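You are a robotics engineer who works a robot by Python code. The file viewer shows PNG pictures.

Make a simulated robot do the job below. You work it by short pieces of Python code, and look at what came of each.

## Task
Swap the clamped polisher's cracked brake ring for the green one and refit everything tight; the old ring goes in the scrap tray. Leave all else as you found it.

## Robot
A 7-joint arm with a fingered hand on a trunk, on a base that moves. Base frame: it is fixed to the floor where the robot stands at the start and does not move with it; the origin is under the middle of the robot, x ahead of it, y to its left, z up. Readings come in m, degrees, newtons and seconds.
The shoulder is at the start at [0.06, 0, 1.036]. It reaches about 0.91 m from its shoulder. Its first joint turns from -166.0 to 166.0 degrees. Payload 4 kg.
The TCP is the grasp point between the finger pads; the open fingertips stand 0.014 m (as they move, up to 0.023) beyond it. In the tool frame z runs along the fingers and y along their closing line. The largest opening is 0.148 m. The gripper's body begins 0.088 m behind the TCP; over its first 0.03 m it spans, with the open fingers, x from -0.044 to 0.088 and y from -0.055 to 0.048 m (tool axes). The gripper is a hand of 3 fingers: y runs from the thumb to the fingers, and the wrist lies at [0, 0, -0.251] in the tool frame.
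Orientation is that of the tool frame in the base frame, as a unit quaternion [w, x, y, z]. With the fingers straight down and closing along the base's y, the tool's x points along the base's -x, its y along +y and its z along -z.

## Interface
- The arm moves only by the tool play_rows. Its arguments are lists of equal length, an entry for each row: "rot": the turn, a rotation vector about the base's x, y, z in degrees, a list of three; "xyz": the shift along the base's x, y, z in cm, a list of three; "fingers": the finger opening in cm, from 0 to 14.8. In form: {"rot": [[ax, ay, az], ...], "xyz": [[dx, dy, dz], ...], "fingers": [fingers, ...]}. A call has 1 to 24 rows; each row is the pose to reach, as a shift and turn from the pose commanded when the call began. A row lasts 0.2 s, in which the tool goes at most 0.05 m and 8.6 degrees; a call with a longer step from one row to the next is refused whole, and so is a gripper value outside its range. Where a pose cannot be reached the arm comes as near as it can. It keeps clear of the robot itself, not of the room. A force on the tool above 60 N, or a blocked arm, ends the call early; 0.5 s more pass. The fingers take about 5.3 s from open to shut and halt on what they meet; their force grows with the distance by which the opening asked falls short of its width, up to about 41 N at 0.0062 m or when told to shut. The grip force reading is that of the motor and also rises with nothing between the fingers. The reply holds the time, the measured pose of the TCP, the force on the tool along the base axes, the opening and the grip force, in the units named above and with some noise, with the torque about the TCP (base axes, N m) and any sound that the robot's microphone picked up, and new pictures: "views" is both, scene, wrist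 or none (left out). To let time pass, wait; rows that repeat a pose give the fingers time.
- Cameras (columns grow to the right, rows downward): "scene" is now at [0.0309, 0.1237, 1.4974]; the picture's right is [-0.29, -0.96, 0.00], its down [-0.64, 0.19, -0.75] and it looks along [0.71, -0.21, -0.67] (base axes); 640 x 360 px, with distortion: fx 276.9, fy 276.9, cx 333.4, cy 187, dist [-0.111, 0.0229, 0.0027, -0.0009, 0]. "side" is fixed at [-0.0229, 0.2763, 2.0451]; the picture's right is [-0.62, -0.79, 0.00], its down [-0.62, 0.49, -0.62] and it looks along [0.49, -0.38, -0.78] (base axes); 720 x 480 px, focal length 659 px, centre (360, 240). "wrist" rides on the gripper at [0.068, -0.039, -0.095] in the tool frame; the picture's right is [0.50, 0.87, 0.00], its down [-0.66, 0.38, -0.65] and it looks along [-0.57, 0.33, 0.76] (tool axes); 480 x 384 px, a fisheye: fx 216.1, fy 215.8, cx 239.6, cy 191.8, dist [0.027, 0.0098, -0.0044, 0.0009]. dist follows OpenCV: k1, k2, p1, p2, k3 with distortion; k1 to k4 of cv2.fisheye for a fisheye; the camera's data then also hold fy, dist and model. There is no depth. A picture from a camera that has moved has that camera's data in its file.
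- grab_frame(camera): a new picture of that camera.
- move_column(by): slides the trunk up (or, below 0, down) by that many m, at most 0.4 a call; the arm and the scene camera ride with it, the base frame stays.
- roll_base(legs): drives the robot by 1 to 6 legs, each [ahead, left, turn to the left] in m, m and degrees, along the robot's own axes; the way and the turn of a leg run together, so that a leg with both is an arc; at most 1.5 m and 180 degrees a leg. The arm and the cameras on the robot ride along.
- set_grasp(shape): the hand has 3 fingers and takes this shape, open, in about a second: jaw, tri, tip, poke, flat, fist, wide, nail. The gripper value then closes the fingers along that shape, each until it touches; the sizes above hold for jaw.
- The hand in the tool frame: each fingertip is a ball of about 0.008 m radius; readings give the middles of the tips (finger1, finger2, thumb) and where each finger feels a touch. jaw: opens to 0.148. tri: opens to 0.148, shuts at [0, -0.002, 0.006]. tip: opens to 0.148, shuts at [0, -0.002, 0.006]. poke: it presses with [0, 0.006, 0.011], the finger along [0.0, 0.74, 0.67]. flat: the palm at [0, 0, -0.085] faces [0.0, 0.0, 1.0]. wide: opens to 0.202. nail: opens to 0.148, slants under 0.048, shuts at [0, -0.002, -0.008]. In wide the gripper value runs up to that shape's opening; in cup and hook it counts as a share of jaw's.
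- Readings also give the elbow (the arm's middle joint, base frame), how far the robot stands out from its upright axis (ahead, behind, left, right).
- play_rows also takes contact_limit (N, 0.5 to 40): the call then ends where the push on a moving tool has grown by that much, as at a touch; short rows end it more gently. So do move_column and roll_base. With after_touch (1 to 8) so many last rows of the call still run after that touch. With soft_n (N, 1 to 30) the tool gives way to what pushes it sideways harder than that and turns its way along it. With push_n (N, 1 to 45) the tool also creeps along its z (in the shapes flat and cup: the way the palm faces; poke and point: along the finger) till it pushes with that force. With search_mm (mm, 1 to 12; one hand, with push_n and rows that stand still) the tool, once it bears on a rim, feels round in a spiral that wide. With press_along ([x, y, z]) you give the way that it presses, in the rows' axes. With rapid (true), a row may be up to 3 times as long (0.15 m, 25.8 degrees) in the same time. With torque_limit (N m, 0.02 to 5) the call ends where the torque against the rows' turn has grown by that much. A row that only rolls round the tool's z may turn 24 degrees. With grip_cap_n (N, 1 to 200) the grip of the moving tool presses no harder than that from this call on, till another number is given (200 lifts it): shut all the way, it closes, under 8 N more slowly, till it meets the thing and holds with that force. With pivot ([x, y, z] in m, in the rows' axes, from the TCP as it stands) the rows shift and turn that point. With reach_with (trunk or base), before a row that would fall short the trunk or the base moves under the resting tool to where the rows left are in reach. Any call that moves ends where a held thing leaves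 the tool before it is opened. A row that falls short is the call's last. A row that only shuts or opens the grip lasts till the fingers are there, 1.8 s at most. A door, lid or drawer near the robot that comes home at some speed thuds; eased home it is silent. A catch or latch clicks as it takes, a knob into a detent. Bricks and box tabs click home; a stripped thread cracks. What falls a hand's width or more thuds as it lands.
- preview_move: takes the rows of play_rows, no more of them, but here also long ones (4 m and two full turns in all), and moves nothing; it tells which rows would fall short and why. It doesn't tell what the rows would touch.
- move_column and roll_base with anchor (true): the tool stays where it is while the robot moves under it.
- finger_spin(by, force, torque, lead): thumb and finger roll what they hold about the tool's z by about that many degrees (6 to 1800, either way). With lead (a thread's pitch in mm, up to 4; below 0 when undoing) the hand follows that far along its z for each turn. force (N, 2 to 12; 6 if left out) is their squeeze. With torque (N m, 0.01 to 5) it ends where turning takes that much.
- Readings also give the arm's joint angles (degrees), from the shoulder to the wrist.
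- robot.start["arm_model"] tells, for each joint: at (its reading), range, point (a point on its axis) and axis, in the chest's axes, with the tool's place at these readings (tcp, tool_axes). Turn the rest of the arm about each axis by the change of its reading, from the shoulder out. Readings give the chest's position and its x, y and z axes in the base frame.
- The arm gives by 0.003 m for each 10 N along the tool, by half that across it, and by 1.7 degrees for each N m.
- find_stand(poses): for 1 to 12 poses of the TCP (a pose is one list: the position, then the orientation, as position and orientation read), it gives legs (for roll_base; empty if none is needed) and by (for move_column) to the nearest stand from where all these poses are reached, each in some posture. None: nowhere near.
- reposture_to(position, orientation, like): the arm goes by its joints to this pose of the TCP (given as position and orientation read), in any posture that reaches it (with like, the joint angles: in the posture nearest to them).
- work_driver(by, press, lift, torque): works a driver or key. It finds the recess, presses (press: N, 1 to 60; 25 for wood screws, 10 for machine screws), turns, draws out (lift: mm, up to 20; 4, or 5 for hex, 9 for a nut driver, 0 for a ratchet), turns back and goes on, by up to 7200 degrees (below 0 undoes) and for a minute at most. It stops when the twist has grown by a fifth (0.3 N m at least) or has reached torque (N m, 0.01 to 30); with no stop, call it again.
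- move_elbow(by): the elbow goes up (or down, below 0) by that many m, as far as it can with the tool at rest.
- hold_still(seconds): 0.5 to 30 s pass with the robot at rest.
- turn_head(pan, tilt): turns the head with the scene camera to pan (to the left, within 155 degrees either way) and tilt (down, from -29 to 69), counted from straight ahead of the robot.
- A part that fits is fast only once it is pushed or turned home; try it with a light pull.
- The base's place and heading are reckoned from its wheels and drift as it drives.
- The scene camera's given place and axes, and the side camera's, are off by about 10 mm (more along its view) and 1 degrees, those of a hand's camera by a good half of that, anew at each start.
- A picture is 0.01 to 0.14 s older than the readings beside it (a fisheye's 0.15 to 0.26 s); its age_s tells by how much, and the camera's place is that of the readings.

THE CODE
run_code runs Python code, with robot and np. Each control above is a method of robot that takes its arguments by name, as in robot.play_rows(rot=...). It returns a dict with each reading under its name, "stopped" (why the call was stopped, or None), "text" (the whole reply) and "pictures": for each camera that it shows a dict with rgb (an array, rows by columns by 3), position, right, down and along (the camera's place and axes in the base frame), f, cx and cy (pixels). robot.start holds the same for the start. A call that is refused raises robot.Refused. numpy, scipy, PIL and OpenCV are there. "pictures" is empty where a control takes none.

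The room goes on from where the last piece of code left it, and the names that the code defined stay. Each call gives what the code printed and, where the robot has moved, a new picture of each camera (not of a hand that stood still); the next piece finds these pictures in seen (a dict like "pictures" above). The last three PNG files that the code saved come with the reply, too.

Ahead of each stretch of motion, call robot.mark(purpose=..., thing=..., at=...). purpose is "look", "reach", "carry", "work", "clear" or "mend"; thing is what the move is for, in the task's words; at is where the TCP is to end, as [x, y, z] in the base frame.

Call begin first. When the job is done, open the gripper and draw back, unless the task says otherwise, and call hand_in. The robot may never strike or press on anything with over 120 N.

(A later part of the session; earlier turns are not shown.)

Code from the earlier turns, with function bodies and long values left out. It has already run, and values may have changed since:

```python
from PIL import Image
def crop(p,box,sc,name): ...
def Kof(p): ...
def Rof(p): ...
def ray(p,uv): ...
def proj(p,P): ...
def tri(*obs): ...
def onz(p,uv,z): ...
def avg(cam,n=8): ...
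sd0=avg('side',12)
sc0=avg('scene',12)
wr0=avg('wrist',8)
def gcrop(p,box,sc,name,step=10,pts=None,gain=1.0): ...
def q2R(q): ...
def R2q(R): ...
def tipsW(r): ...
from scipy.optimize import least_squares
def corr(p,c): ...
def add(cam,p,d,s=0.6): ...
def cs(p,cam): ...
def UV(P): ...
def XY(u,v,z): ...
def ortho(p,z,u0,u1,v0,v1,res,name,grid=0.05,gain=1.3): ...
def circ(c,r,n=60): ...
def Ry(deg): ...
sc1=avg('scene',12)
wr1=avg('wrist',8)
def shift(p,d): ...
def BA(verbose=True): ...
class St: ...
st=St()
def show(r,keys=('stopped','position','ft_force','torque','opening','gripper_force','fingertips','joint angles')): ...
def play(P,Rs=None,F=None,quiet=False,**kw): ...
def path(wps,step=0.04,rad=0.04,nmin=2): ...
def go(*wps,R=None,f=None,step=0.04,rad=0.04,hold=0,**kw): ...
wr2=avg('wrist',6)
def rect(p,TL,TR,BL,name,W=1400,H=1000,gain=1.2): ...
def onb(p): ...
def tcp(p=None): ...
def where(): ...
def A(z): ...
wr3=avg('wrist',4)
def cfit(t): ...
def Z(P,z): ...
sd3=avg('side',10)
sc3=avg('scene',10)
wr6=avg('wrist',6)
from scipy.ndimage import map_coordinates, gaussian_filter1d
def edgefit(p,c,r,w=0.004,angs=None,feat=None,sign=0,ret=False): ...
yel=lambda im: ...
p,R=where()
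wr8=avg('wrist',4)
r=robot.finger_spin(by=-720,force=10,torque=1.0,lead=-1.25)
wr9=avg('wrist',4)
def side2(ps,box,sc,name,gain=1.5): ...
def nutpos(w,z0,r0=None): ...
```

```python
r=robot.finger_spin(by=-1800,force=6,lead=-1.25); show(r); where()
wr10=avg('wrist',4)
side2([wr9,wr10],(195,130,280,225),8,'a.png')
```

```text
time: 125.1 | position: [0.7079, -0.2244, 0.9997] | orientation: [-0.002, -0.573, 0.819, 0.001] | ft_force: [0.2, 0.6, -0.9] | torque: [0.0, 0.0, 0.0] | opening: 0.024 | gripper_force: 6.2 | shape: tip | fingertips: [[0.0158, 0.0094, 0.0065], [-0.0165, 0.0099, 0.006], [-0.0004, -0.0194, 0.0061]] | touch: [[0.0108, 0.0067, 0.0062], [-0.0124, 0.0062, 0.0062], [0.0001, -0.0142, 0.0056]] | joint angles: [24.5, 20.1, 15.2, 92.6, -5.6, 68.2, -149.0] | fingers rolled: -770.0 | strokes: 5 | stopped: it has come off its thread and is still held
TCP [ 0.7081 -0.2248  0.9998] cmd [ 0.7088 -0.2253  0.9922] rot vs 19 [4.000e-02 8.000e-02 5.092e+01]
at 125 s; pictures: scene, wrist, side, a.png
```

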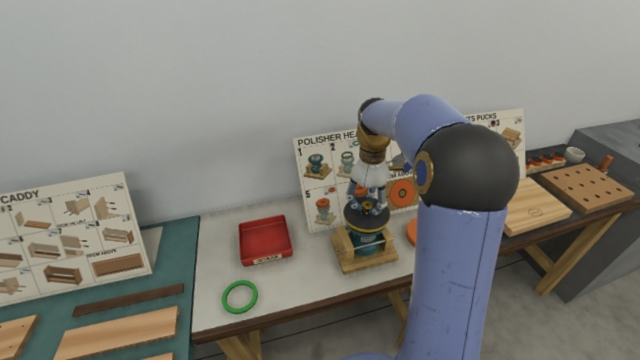

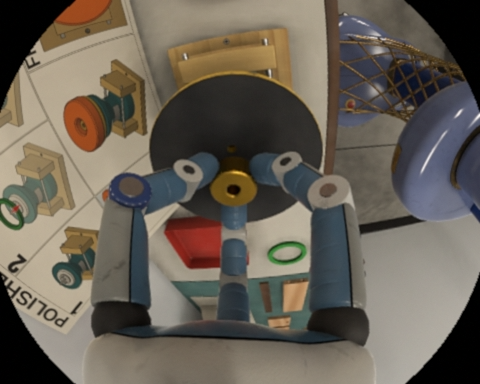

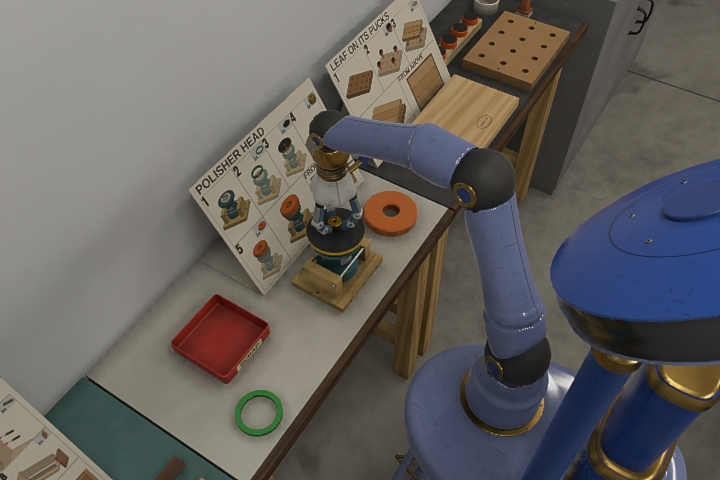

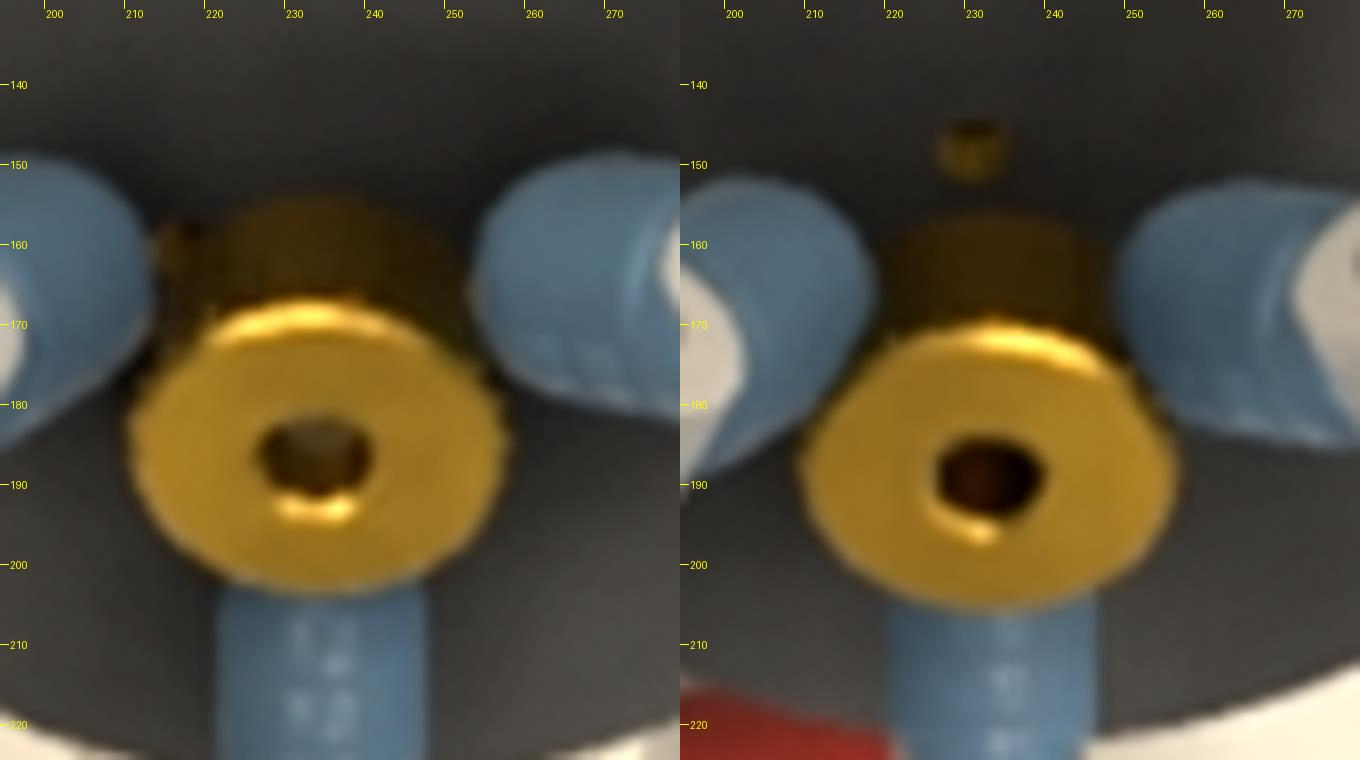

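```python
nut_off=tcp(); wr_nutoff=wr10
p,R=nut_off
def tray(w,uv):
    p,R=tcp(w); o,d=ray(cs(w,'wrist'),uv); return R.inv().apply(o-p),R.inv().apply(d)
for w,uvs in ((wr10,[(130,189),(189,169)]),(wr6,[(108,186),(168,161)]),(wr2,[(90,183),(101,134)])):
    for uv in uvs:
        o,d=tray(w,uv); print((o+d*(0.011-o[0])/d[0]).round(4))
print('bolt BL',UV(tri((cs(sd0,'side'),(303,270)),(cs(sc0,'scene'),(353,186)))[0]))
b=tri((cs(sd0,'side'),(332.5,285)),(cs(sc0,'scene'),(368,198)),(cs(sc1,'scene'),(343.3,250.5)),(cs(wr0,'wrist'),(190,243)))[0]; print('bolt FL',UV(b),b)
print(UV(onz(cs(sd0,'side'),(303,270),b[2])))
for z in (0.974,0.976,0.978): print(z,edgefit(cs(wr10,'wrist'),A(z),.061,sign=1),edgefit(cs(wr9,'wrist'),A(z),.061,sign=1))
print('pin hole',onz(cs(wr10,'wrist'),(231,148.5),.976),UV(onz(cs(wr10,'wrist'),(231,148.5),.976)),UV(A(0)))
```

```text
[ 0.011  -0.0521 -0.0442]
[ 0.011  -0.033  -0.0184]
[ 0.011  -0.0599 -0.0471]
[ 0.011  -0.0435 -0.0193]
[ 0.011  -0.0663 -0.0493]
[ 0.011  -0.0774 -0.0209]
bolt BL [-0.373  0.638]
bolt FL [-0.372  0.56 ] [ 0.6498 -0.1706  0.8823]
[-0.371  0.637]
0.974 (array([ 0.7104, -0.2237,  0.0615]), 64, 90) (array([ 0.7108, -0.2252,  0.0618]), 70, 90)
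0.976 (array([ 0.7105, -0.225 ,  0.0606]), 68, 90) (array([ 0.7098, -0.2262,  0.0607]), 70, 90)
0.978 (array([ 0.7107, -0.2262,  0.0597]), 70, 90) (array([ 0.7089, -0.2272,  0.0597]), 68, 90)
pin hole [ 0.71525337 -0.23663771  0.976     ] [-0.456  0.6  ] [-0.443  0.598]
at 125 s; pictures: none, as the robot has not moved
```

```python
st.p,st.R=nut_off[0].copy(),Ry(69.92); st.f=0
NP=XY(-0.287,0.655,0)
robot.mark(purpose='carry',thing='brass thumb nut',at=Z(NP,0.835).tolist())
p0=st.p.copy()
r=play([p0+[0,0,d] for d in (.003,.008,.013,.018,.023)],F=0,grip_cap_n=12,contact_limit=6,views='wrist'); where()
wr11=avg('wrist',4); sd11=avg('side',6); sc11=avg('scene',6)
side2([wr10,wr11],(195,120,280,225),8,'a.png',gain=2)
```

```text
time: 126.5 | position: [0.7081, -0.2249, 1.0237] | orientation: [-0.001, -0.573, 0.819, 0.0] | ft_force: [-0.5, 0.2, -0.3] | torque: [0.01, 0.05, 0.0] | opening: 0.0244 | gripper_force: 11.2 | shape: tip | fingertips: [[0.0151, 0.0089, 0.0053], [-0.0159, 0.009, 0.006], [-0.0003, -0.0194, 0.0051]] | touch: [[0.0109, 0.006, 0.0054], [-0.0121, 0.0056, 0.005], [-0.0008, -0.0142, 0.0055]] | joint angles: [24.6, 19.1, 15.4, 89.9, -5.2, 71.8, -149.3] | joints allow a turn about the tool's z of: [340.0, -30.0]
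TCP [ 0.7077 -0.225   1.0236] cmd [ 0.7081 -0.2248  1.0228] rot vs 19 [-1.000e-02  1.100e-01  5.096e+01]
at 126 s; pictures: scene, wrist, side, a.png
```

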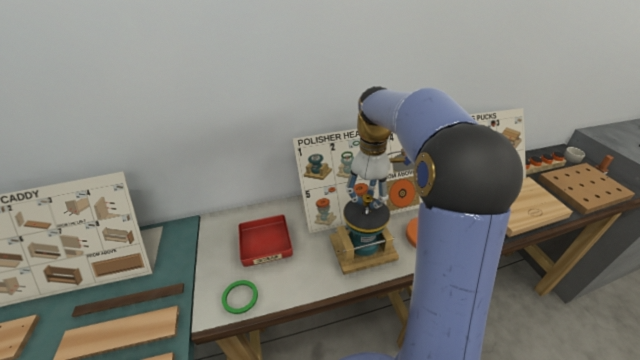

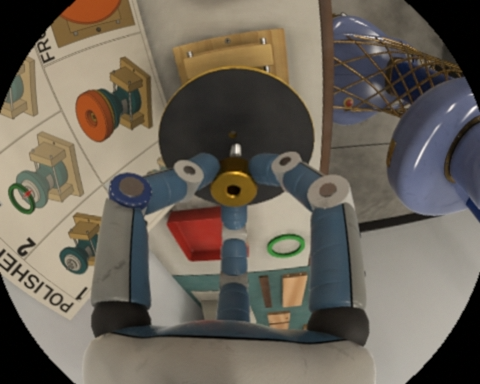

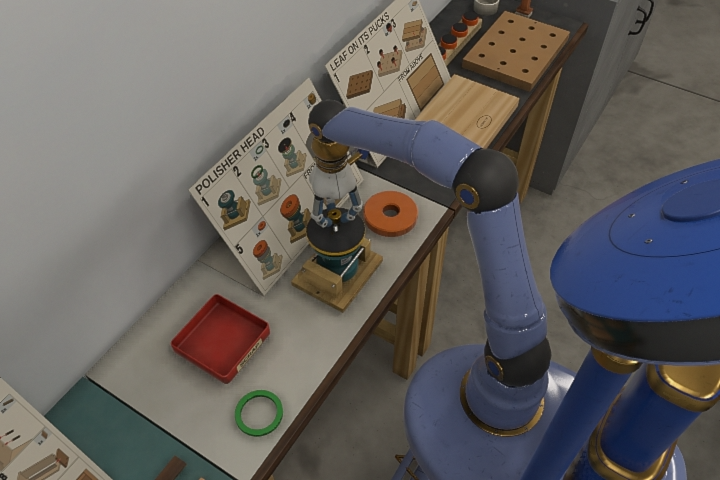

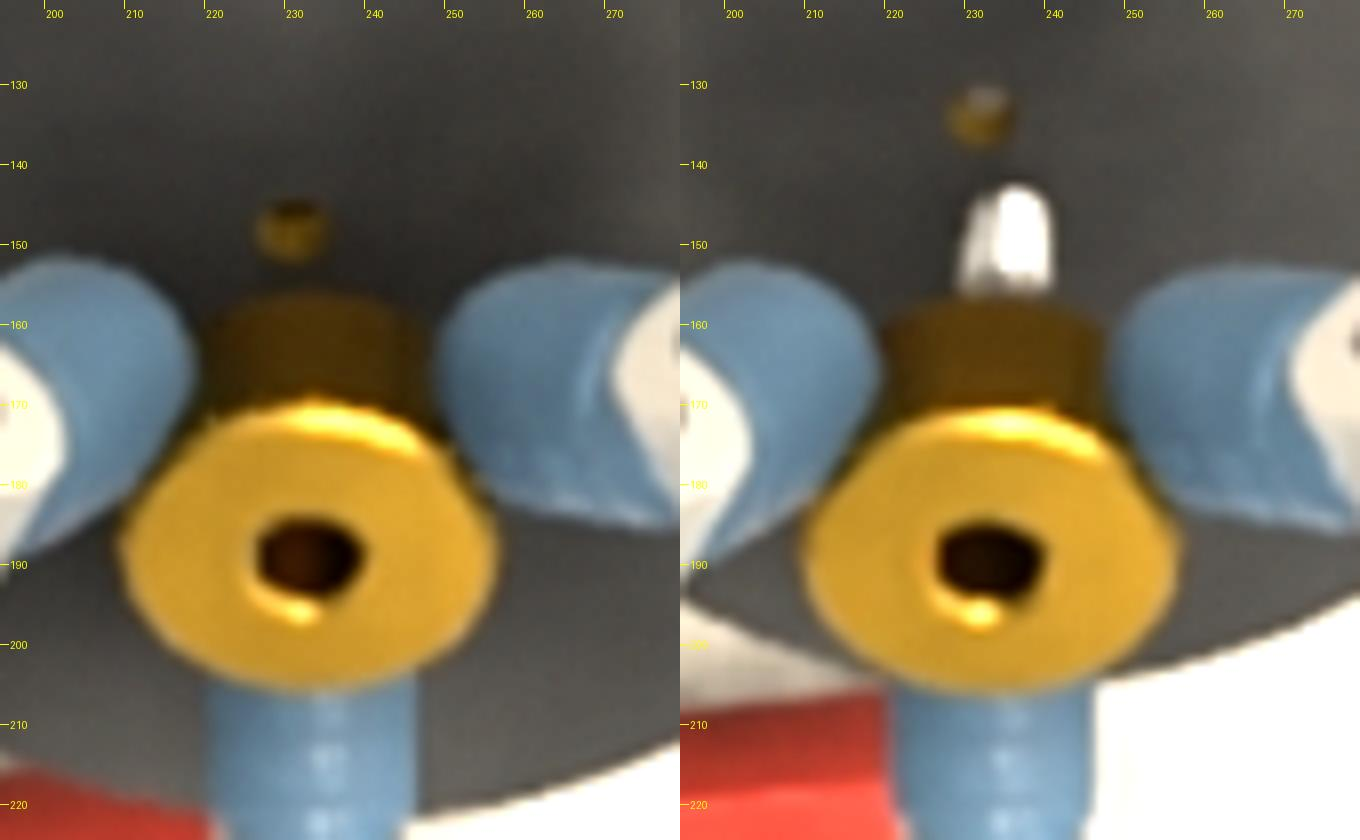

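```python
P,e=path([Z(NP,1.025),Z(NP,0.85)],step=0.03,rad=0.04)
Rs=[Ry(69.92+(19-69.92)*min(1,(i+1)/8)) for i in range(len(P))]
r=play(P,Rs,views='wrist')
if not r['stopped']:
    r=play([Z(NP,z) for z in np.arange(0.846,0.828,-0.002)],contact_limit=3,views='wrist'); where()
```

```text
time: 129.7 | position: [0.7131, -0.0604, 0.8512] | orientation: [0.001, -0.167, 0.986, 0.001] | ft_force: [0.0, -0.2, -0.7] | torque: [0.03, 0.02, 0.01] | opening: 0.0248 | gripper_force: 12.0 | shape: tip | fingertips: [[0.0151, 0.0089, 0.0053], [-0.0156, 0.0088, 0.0057], [-0.0003, -0.0194, 0.0051]] | touch: [[0.0113, 0.0064, 0.0054], [-0.0125, 0.0056, 0.0052], [-0.0005, -0.0139, 0.0048]] | joint angles: [1.2, 38.2, 10.1, 91.4, -7.9, 50.9, -78.5] | joints allow a turn about the tool's z of: [300.0, -130.0]
time: 132.1 | position: [0.7116, -0.0587, 0.8348] | orientation: [0.001, -0.167, 0.986, 0.001] | ft_force: [-0.3, 0.4, 1.4] | torque: [0.0, 0.0, -0.03] | opening: 0.0248 | gripper_force: 11.8 | shape: tip | fingertips: [[0.0151, 0.0089, 0.0053], [-0.0156, 0.0088, 0.0057], [-0.0003, -0.0194, 0.0051]] | touch: [[0.0126, 0.006, 0.0068], [-0.0123, 0.0061, 0.0064], [0.0001, -0.0146, 0.0059]] | joint angles: [1.0, 39.8, 9.9, 92.0, -8.3, 48.7, -78.1] | joints allow a turn about the tool's z of: [300.0, -130.0] | stopped in row 9: the force on the tool changed by as much as was asked; the commanded pose now lies on the row's line, as far along as the tool got
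TCP [ 0.7124 -0.0589  0.8342] cmd [ 0.7116 -0.0587  0.8348] rot vs 19 [ 0.22 -0.19  0.31]
at 132 s; pictures: scene, wrist, side
```

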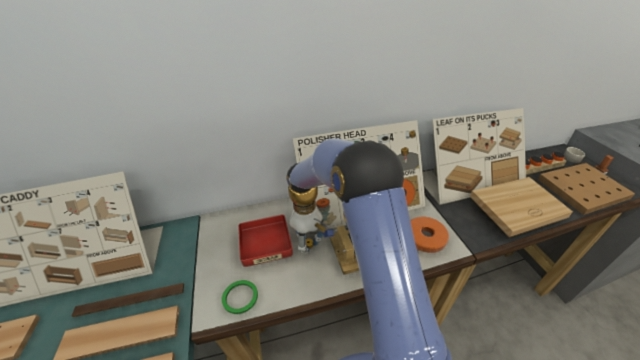

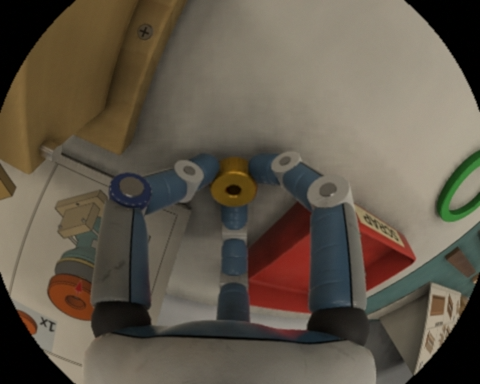

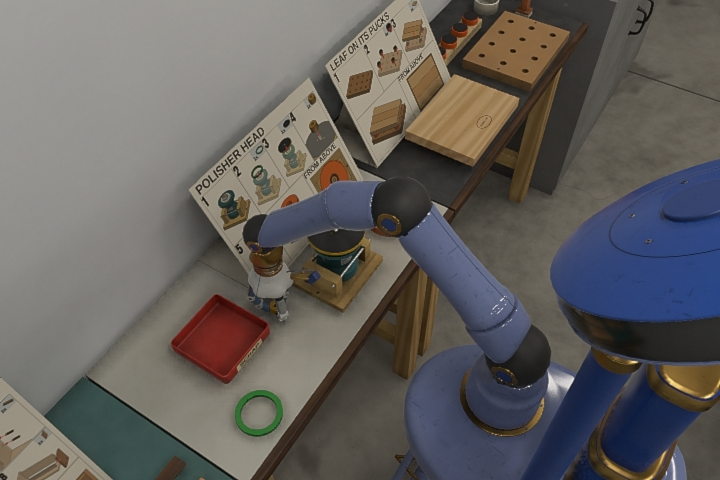

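```python
nut_park=tcp(); st.p=nut_park[0].copy()
robot.mark(purpose='clear',thing='brass thumb nut',at=(st.p+[0,0,.001]).tolist())
r=play([st.p+[0,0,.0005]],F=4.0,views='wrist'); wr12=avg('wrist',4)
robot.mark(purpose='reach',thing='backing plate',at=A(0.977).tolist())
P,e=path([Z(NP,1.03),A(1.035),A(1.012)],step=0.03,rad=0.05)
r=play(P,F=[4.0 if p[2]<0.93 else 14.2 for p in P],grip_cap_n=200,views='wrist'); where()
wr13=avg('wrist',6)
cc=np.vstack([circ(A(.976),.0615),circ(A(.966),.0615),circ(A(.957),.056)])
gcrop(wr1,(195,215,265,265),14,'a.png',pts=proj(cs(wr1,'wrist'),cc),gain=1.5)
gcrop(sc0,(350,150,410,195),16,'b.png',pts=proj(cs(sc0,'scene'),cc+[.0017,0,0]),gain=1.5)
gcrop(wr13,(150,60,330,220),6,'c.png',gain=2,pts=proj(cs(wr13,'wrist'),circ(A(.976),.0615)))
```

```text
time: 133.3 | position: [0.7114, -0.0585, 0.8352] | orientation: [0.002, -0.167, 0.986, 0.001] | ft_force: [-0.1, -1.1, -0.4] | torque: [0.01, 0.03, 0.0] | opening: 0.0401 | gripper_force: 0.0 | shape: tip | fingertips: [[0.0241, 0.0139, 0.0061], [-0.024, 0.013, 0.0057], [0.0, -0.0283, 0.0054]] | joint angles: [1.0, 39.8, 9.9, 92.0, -8.3, 48.8, -78.1] | joints allow a turn about the tool's z of: [300.0, -130.0]
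time: 137.0 | position: [0.7074, -0.2261, 1.0127] | orientation: [0.001, -0.167, 0.986, 0.002] | ft_force: [0.3, -0.6, -0.1] | torque: [0.03, 0.0, 0.0] | opening: 0.1409 | gripper_force: 0.1 | shape: tip | fingertips: [[0.069, 0.0395, 0.0048], [-0.0677, 0.0388, 0.0068], [-0.0002, -0.0788, 0.0065]] | joint angles: [19.3, 19.0, 8.2, 91.7, -2.6, 69.4, -100.9] | joints allow a turn about the tool's z of: [320.0, -80.0]
TCP [ 0.7064 -0.2262  1.0115] cmd [ 0.7088 -0.2253  1.012 ] rot vs 19 [ 0.33 -0.1   0.27]
at 137 s; pictures: scene, wrist, side, a.png, b.png, c.png
```

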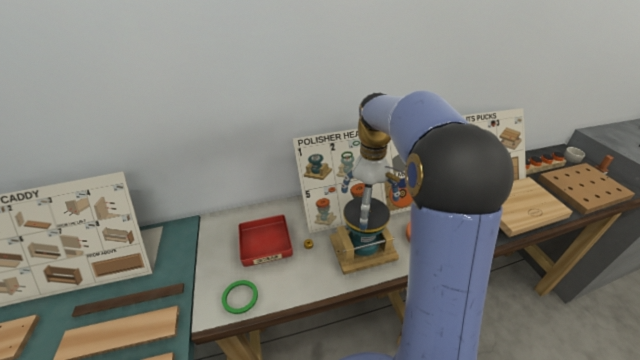

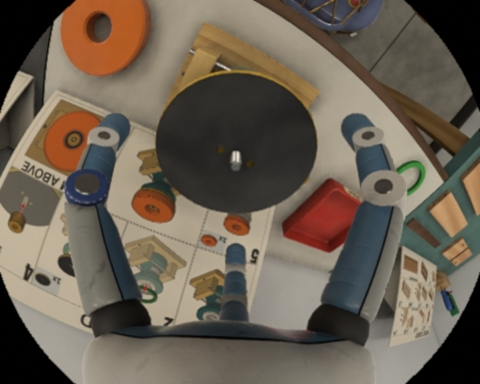

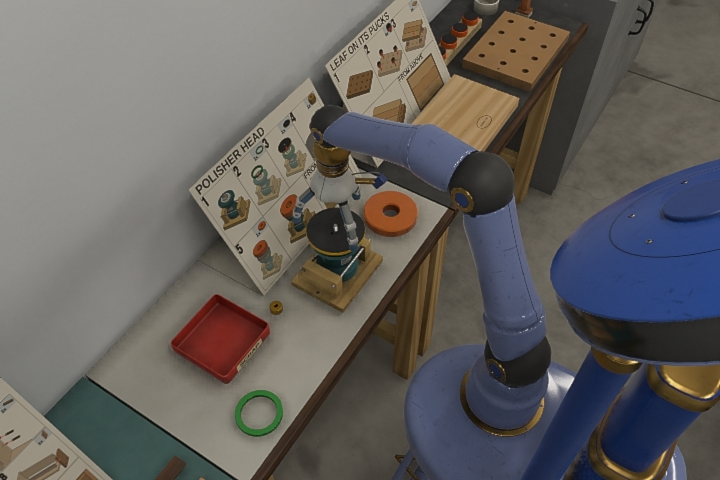

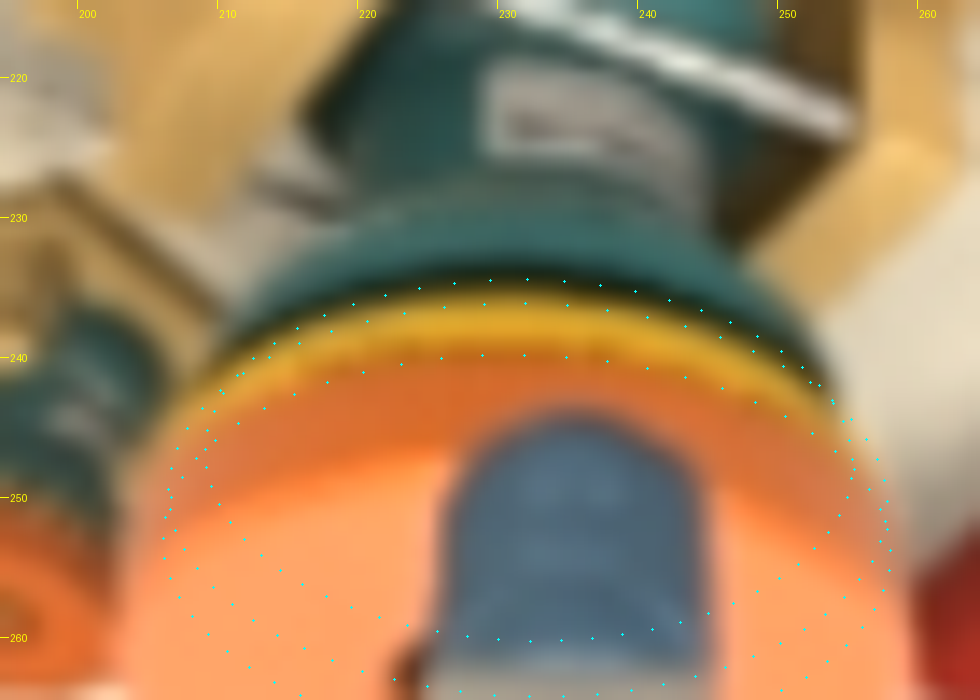

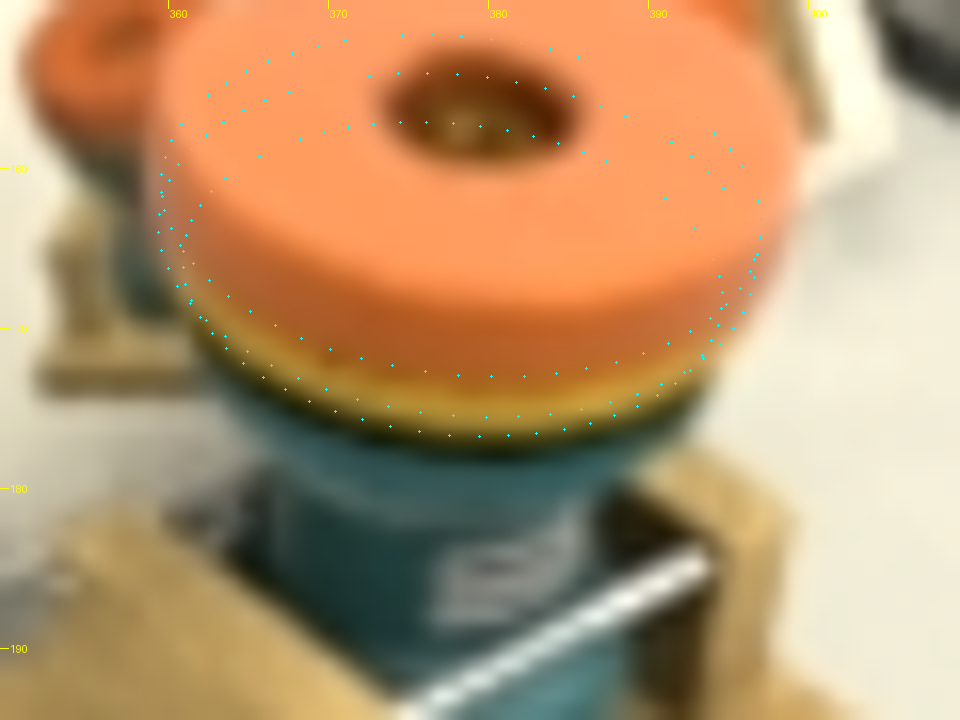

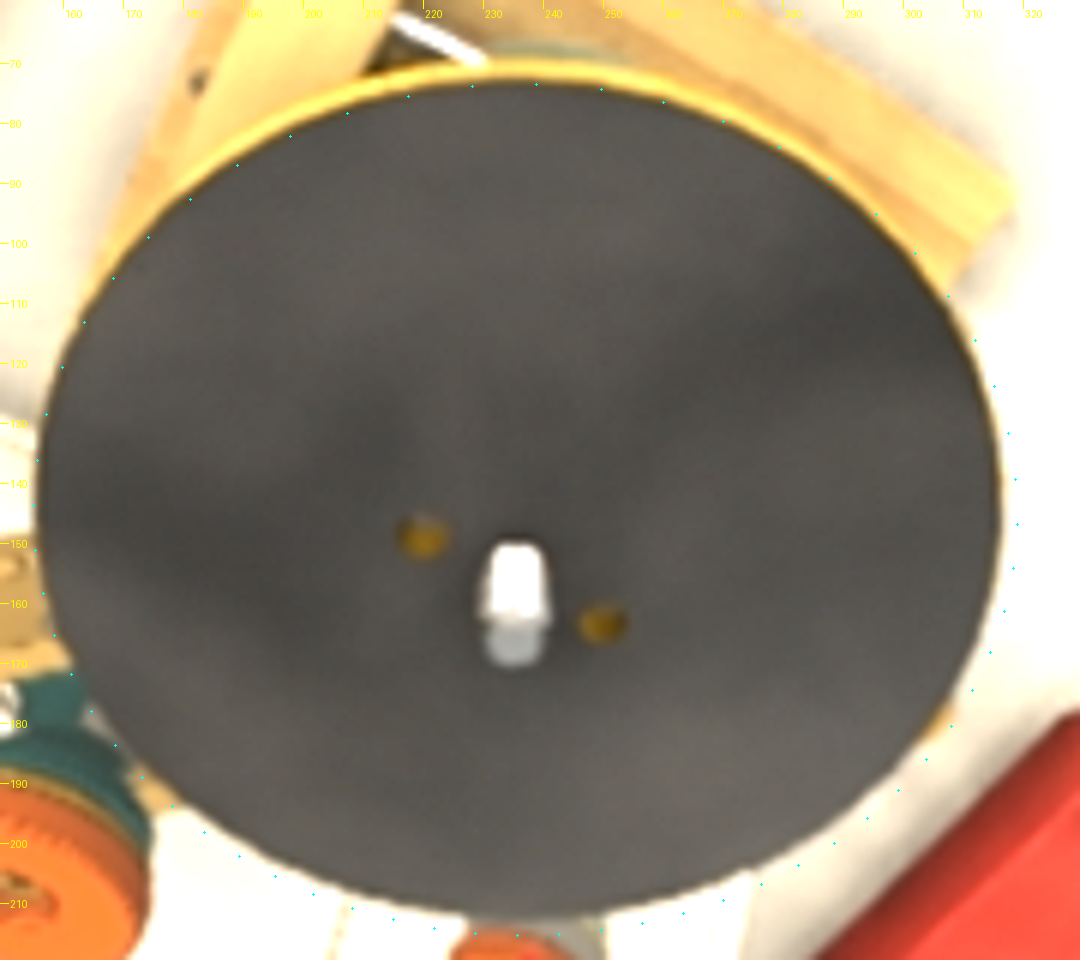

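```python
print(edgefit(cs(wr13,'wrist'),A(.9755),.061,sign=1))
w=cs(wr13,'wrist'); h1,h2=onz(w,(220,148.8),.9755),onz(w,(249.8,163.4),.9755); print(h1,h2,(h1+h2)/2,np.linalg.norm(h1-h2),np.degrees(np.arctan2(*(h2-h1)[[1,0]])))
st.p,st.R=tcp(); st.p=(st.p+np.array(r['position']))/2
AX=np.array([0.7086,-0.2258])
r=go(A(0.9765),R=Ry(19),step=0.02,f=13.6,contact_limit=5,views='wrist'); where()
wr14=avg('wrist',4)
if not r['stopped']:
    r=play([st.p]*2,F=0,grip_cap_n=20,views='wrist'); plate_grip=where(); rg_plate=r
    print(cfit(r['fingertips']),r.get('touch'))
    wr15=avg('wrist',6)
```

```text
(array([ 0.7083, -0.2272,  0.0604]), 87, 90)
[ 0.71274683 -0.23933121  0.9755    ] [ 0.70453438 -0.21552748  0.9755    ] [ 0.7086406  -0.22742934  0.9755    ] 0.02518058279783239 109.03478042831294
time: 138.8 | position: [0.7105, -0.2248, 0.9768] | orientation: [0.001, -0.163, 0.987, 0.001] | ft_force: [1.0, -0.1, 0.3] | torque: [-0.04, 0.0, -0.02] | opening: 0.1357 | gripper_force: 0.0 | shape: tip | fingertips: [[0.0659, 0.0381, 0.0061], [-0.0658, 0.0382, 0.0056], [0.0001, -0.0758, 0.0059]] | joint angles: [19.1, 21.1, 8.0, 95.0, -3.0, 64.0, -100.1] | joints allow a turn about the tool's z of: [320.0, -80.0]
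TCP [ 0.7093 -0.2248  0.9762] cmd [ 0.7086 -0.2258  0.9765] rot vs 19 [ 0.11 -0.09 -0.18]
time: 140.5 | position: [0.7107, -0.2243, 0.9767] | orientation: [0.002, -0.163, 0.987, 0.001] | ft_force: [0.2, 1.8, 0.3] | mean force: [0.14, 0.76, 0.02] | torque: [-0.04, -0.02, 0.01] | opening: 0.1183 | gripper_force: 20.1 | shape: tip | fingertips: [[0.0585, 0.0346, 0.006], [-0.0556, 0.0328, 0.0061], [-0.0001, -0.0682, 0.0055]] | touch: [[0.0561, 0.0313, 0.006], [-0.0524, 0.03, 0.0051], [0.0011, -0.0632, 0.004]] | joint angles: [19.1, 21.1, 8.1, 95.1, -3.1, 63.8, -100.0] | joints allow a turn about the tool's z of: [320.0, -80.0]
TCP [ 0.7101 -0.2243  0.9762] cmd [ 0.7086 -0.2258  0.9765] rot vs 19 [ 0.03 -0.16 -0.14]
(array([ 0.002 , -0.0013]), 0.0669) [[0.0561, 0.0313, 0.006], [-0.0524, 0.03, 0.0051], [0.0011, -0.0632, 0.004]]
at 141 s; pictures: scene, wrist, side
```

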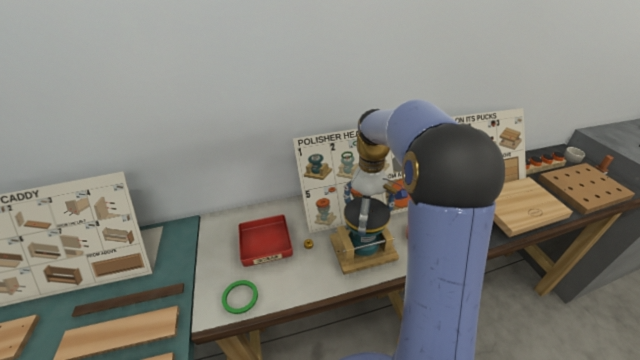

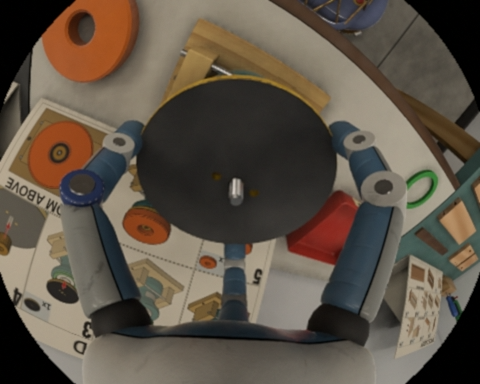

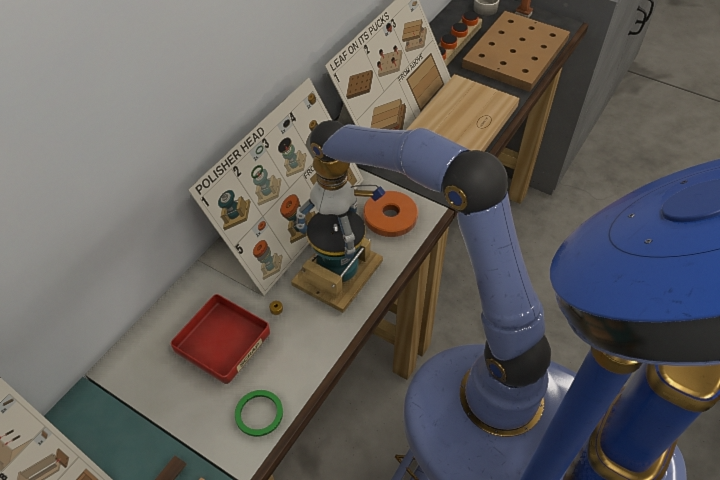

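```python
PLP=XY(-0.245,0.547,0)
robot.mark(purpose='carry',thing='backing plate',at=Z(PLP,0.834).tolist())
p0=st.p.copy(); plate_cmd=p0.copy()
r=play([p0+[0,0,d] for d in (.002,.005,.010,.015,.020,.025,.030,.035,.040)],contact_limit=12,views='wrist'); where()
wr16=avg('wrist',6); sd16=avg('side',6); sc16=avg('scene',6)
side2([wr15,wr16],(120,60,350,260),3,'a.png',gain=1.6)
gcrop(sd16,(285,175,385,285),9,'b.png',gain=1.7)
```

```text
time: 142.9 | position: [0.7085, -0.2253, 1.0167] | orientation: [-0.001, -0.163, 0.987, -0.001] | ft_force: [-0.3, 0.5, -1.1] | torque: [0.01, -0.01, 0.01] | opening: 0.1182 | gripper_force: 19.5 | shape: tip | fingertips: [[0.0591, 0.0339, 0.0065], [-0.0554, 0.0324, 0.0059], [-0.0001, -0.0682, 0.0055]] | touch: [[0.0576, 0.0313, 0.0067], [-0.051, 0.0313, 0.0056], [0.0008, -0.0626, 0.0039]] | joint angles: [19.0, 19.3, 8.2, 90.4, -3.0, 70.7, -100.1] | joints allow a turn about the tool's z of: [320.0, -80.0]
TCP [ 0.7077 -0.2249  1.016 ] cmd [ 0.7086 -0.2258  1.0165] rot vs 19 [-0.1  0.1 -0.1]
at 143 s; pictures: scene, wrist, side, a.png, b.png
```

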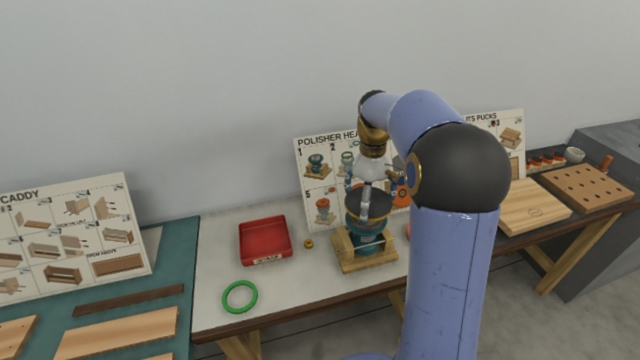

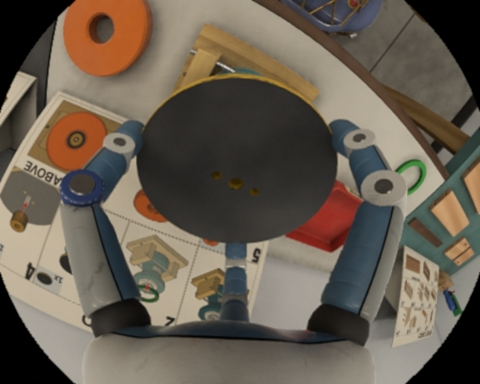

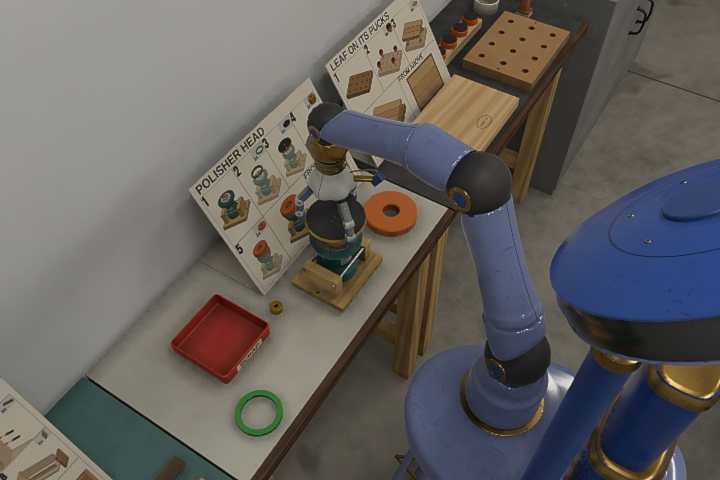

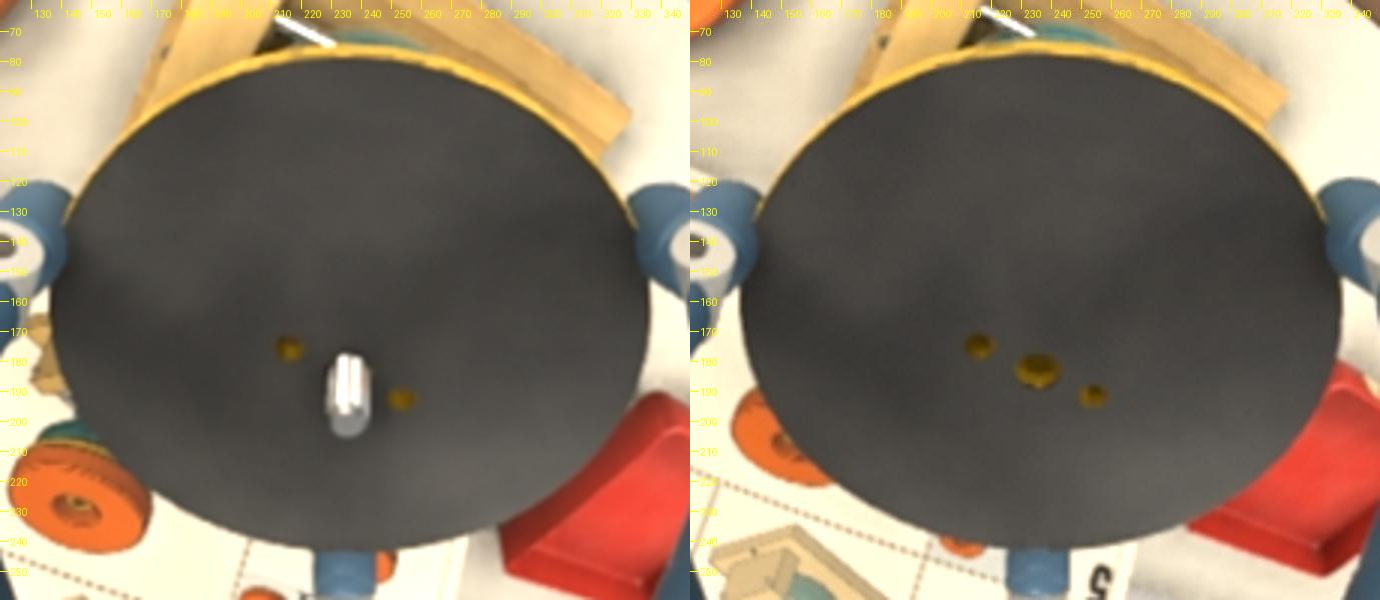

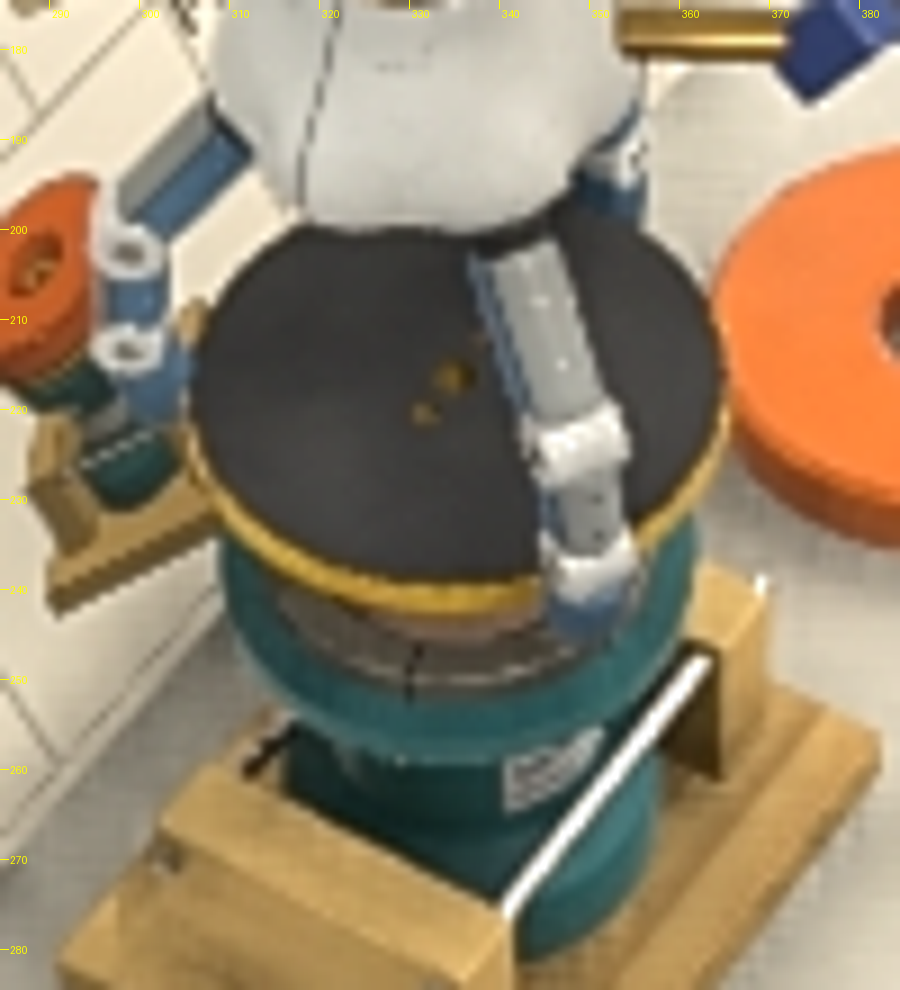

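```python
r=go(Z(PLP,1.02),Z(PLP,0.848),step=0.035,rad=0.05,views='wrist')
if not r['stopped']:
    r=play([Z(PLP,z) for z in np.arange(0.844,0.828,-0.002)],contact_limit=3,views='wrist'); plate_park=where()
sd17=avg('side',8); sc17=avg('scene',8); wr17=avg('wrist',4)
gcrop(sd17,(295,200,375,275),12,'a.png',gain=1.7)
gcrop(sd17,(250,290,350,390),10,'b.png',gain=1.5)
```

```text
time: 146.2 | position: [0.5973, -0.0533, 0.8489] | orientation: [-0.001, -0.163, 0.987, -0.001] | ft_force: [0.1, -0.5, -1.3] | torque: [0.02, 0.0, -0.01] | opening: 0.1182 | gripper_force: 20.2 | shape: tip | fingertips: [[0.0591, 0.0339, 0.0065], [-0.0554, 0.0324, 0.0059], [-0.0001, -0.0682, 0.0055]] | touch: [[0.0562, 0.0307, 0.0057], [-0.0511, 0.0312, 0.007], [0.001, -0.0625, 0.0042]] | joint angles: [-1.3, 26.0, 14.6, 114.7, -9.8, 40.6, -67.7] | joints allow a turn about the tool's z of: [300.0, -150.0]
time: 148.2 | position: [0.5981, -0.0542, 0.8337] | orientation: [-0.001, -0.163, 0.987, -0.001] | ft_force: [0.6, -0.1, -1.1] | torque: [0.01, -0.03, 0.0] | opening: 0.1183 | gripper_force: 19.7 | shape: tip | fingertips: [[0.0609, 0.0346, 0.0059], [-0.0556, 0.0331, 0.0064], [-0.0004, -0.0671, 0.0059]] | touch: [[0.0555, 0.0314, 0.0061], [-0.05, 0.0308, 0.0064], [0.001, -0.0627, 0.0041]] | joint angles: [-1.7, 27.5, 14.2, 115.2, -10.5, 38.6, -67.2] | joints allow a turn about the tool's z of: [300.0, -150.0] | stopped in row 7: the force on the tool changed by as much as was asked; the commanded pose now lies on the row's line, as far along as the tool got
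TCP [ 0.5974 -0.0538  0.8346] cmd [ 0.5981 -0.0542  0.8337] rot vs 19 [-0.18  0.09 -0.21]
at 148 s; pictures: scene, wrist, side, a.png, b.png
```

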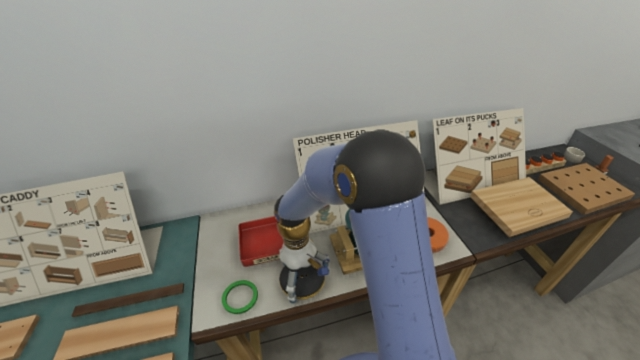

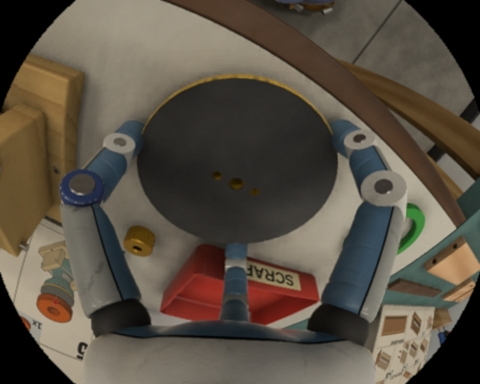

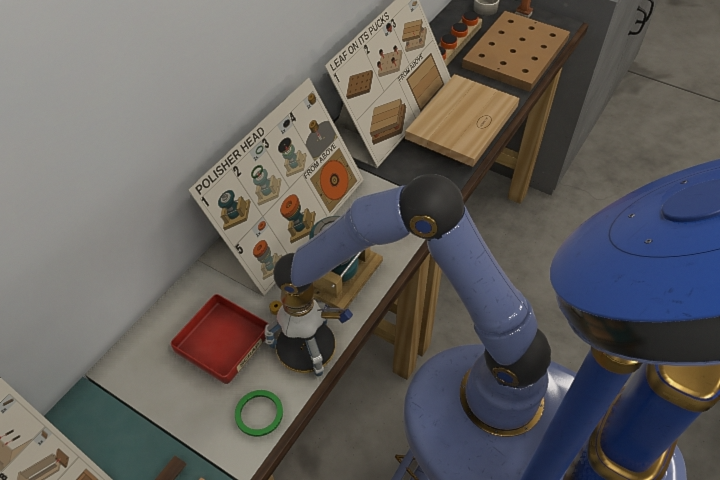

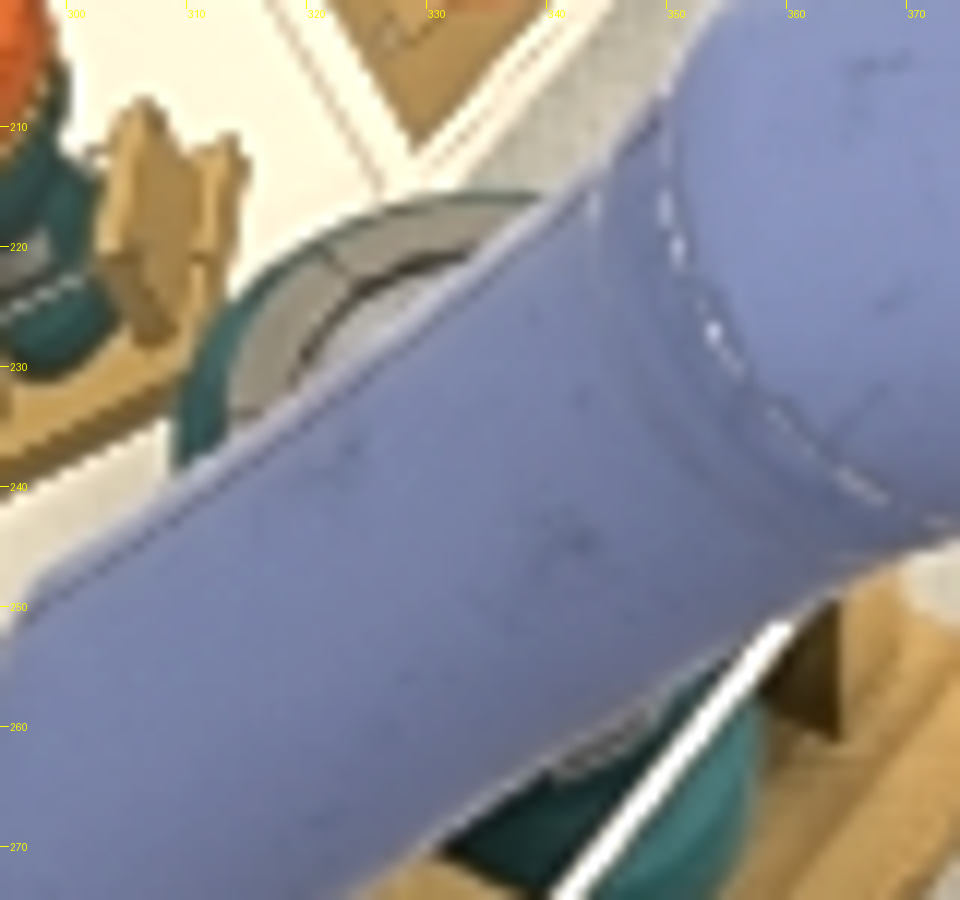

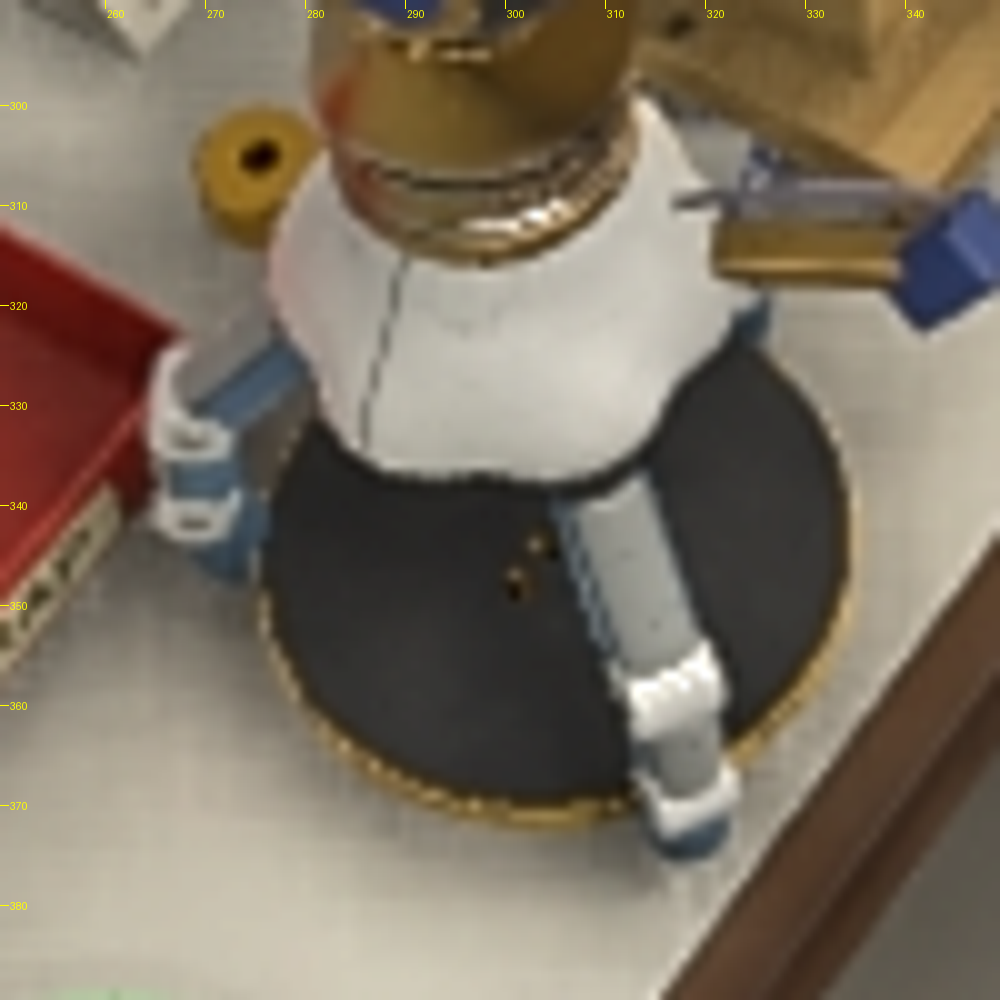

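```python
robot.mark(purpose='clear',thing='backing plate',at=st.p.tolist())
st.p=np.r_[PLP[:2],0.834]
r=play([st.p],F=13.0,views='wrist'); wr18=avg('wrist',6)
robot.mark(purpose='reach',thing='cracked brake ring',at=A(0.972).tolist())
P,e=path([Z(PLP,1.03),A(1.035),A(1.012)],step=0.035,rad=0.05)
r=play(P,F=[13.0 if p[2]<0.88 else 11.0 for p in P],views='wrist'); where()
wr19=avg('wrist',8); sd19=avg('side',8); sc19=avg('scene',8)
cc=np.vstack([circ(A(.965),.047),circ(A(.957),.056)])
gcrop(wr19,(155,65,320,215),7,'a.png',gain=1.4,pts=proj(cs(wr19,'wrist'),cc))
gcrop(sd19,(295,200,375,275),12,'b.png',gain=1.7,pts=proj(cs(sd19,'side'),cc))
side2([wr17,wr18],(120,60,350,260),3,'c.png',gain=1.6)
```

```text
time: 149.5 | position: [0.5982, -0.0541, 0.8335] | orientation: [-0.001, -0.163, 0.987, -0.001] | ft_force: [0.1, -0.4, -0.8] | mean force: [-0.04, -0.07, 0.1] | torque: [-0.03, 0.02, 0.0] | opening: 0.1312 | gripper_force: 0.1 | shape: tip | fingertips: [[0.0633, 0.0361, 0.0052], [-0.0639, 0.0368, 0.007], [0.0002, -0.074, 0.0058]] | joint angles: [-1.8, 27.6, 14.2, 115.2, -10.5, 38.6, -67.1] | joints allow a turn about the tool's z of: [300.0, -150.0]
time: 153.1 | position: [0.7106, -0.2264, 1.0123] | orientation: [-0.001, -0.163, 0.987, -0.001] | ft_force: [-1.0, 0.3, -0.1] | torque: [0.02, 0.03, -0.01] | opening: 0.1096 | gripper_force: 0.1 | shape: tip | fingertips: [[0.0538, 0.0309, 0.0061], [-0.0547, 0.0316, 0.0059], [-0.0002, -0.0632, 0.0067]] | joint angles: [19.3, 19.5, 8.3, 90.7, -3.1, 70.2, -100.2] | joints allow a turn about the tool's z of: [320.0, -80.0]
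TCP [ 0.7091 -0.2269  1.0121] cmd [ 0.7086 -0.2258  1.012 ] rot vs 19 [-0.18  0.16 -0.16]
at 153 s; pictures: scene, wrist, side, a.png, b.png, c.png
```

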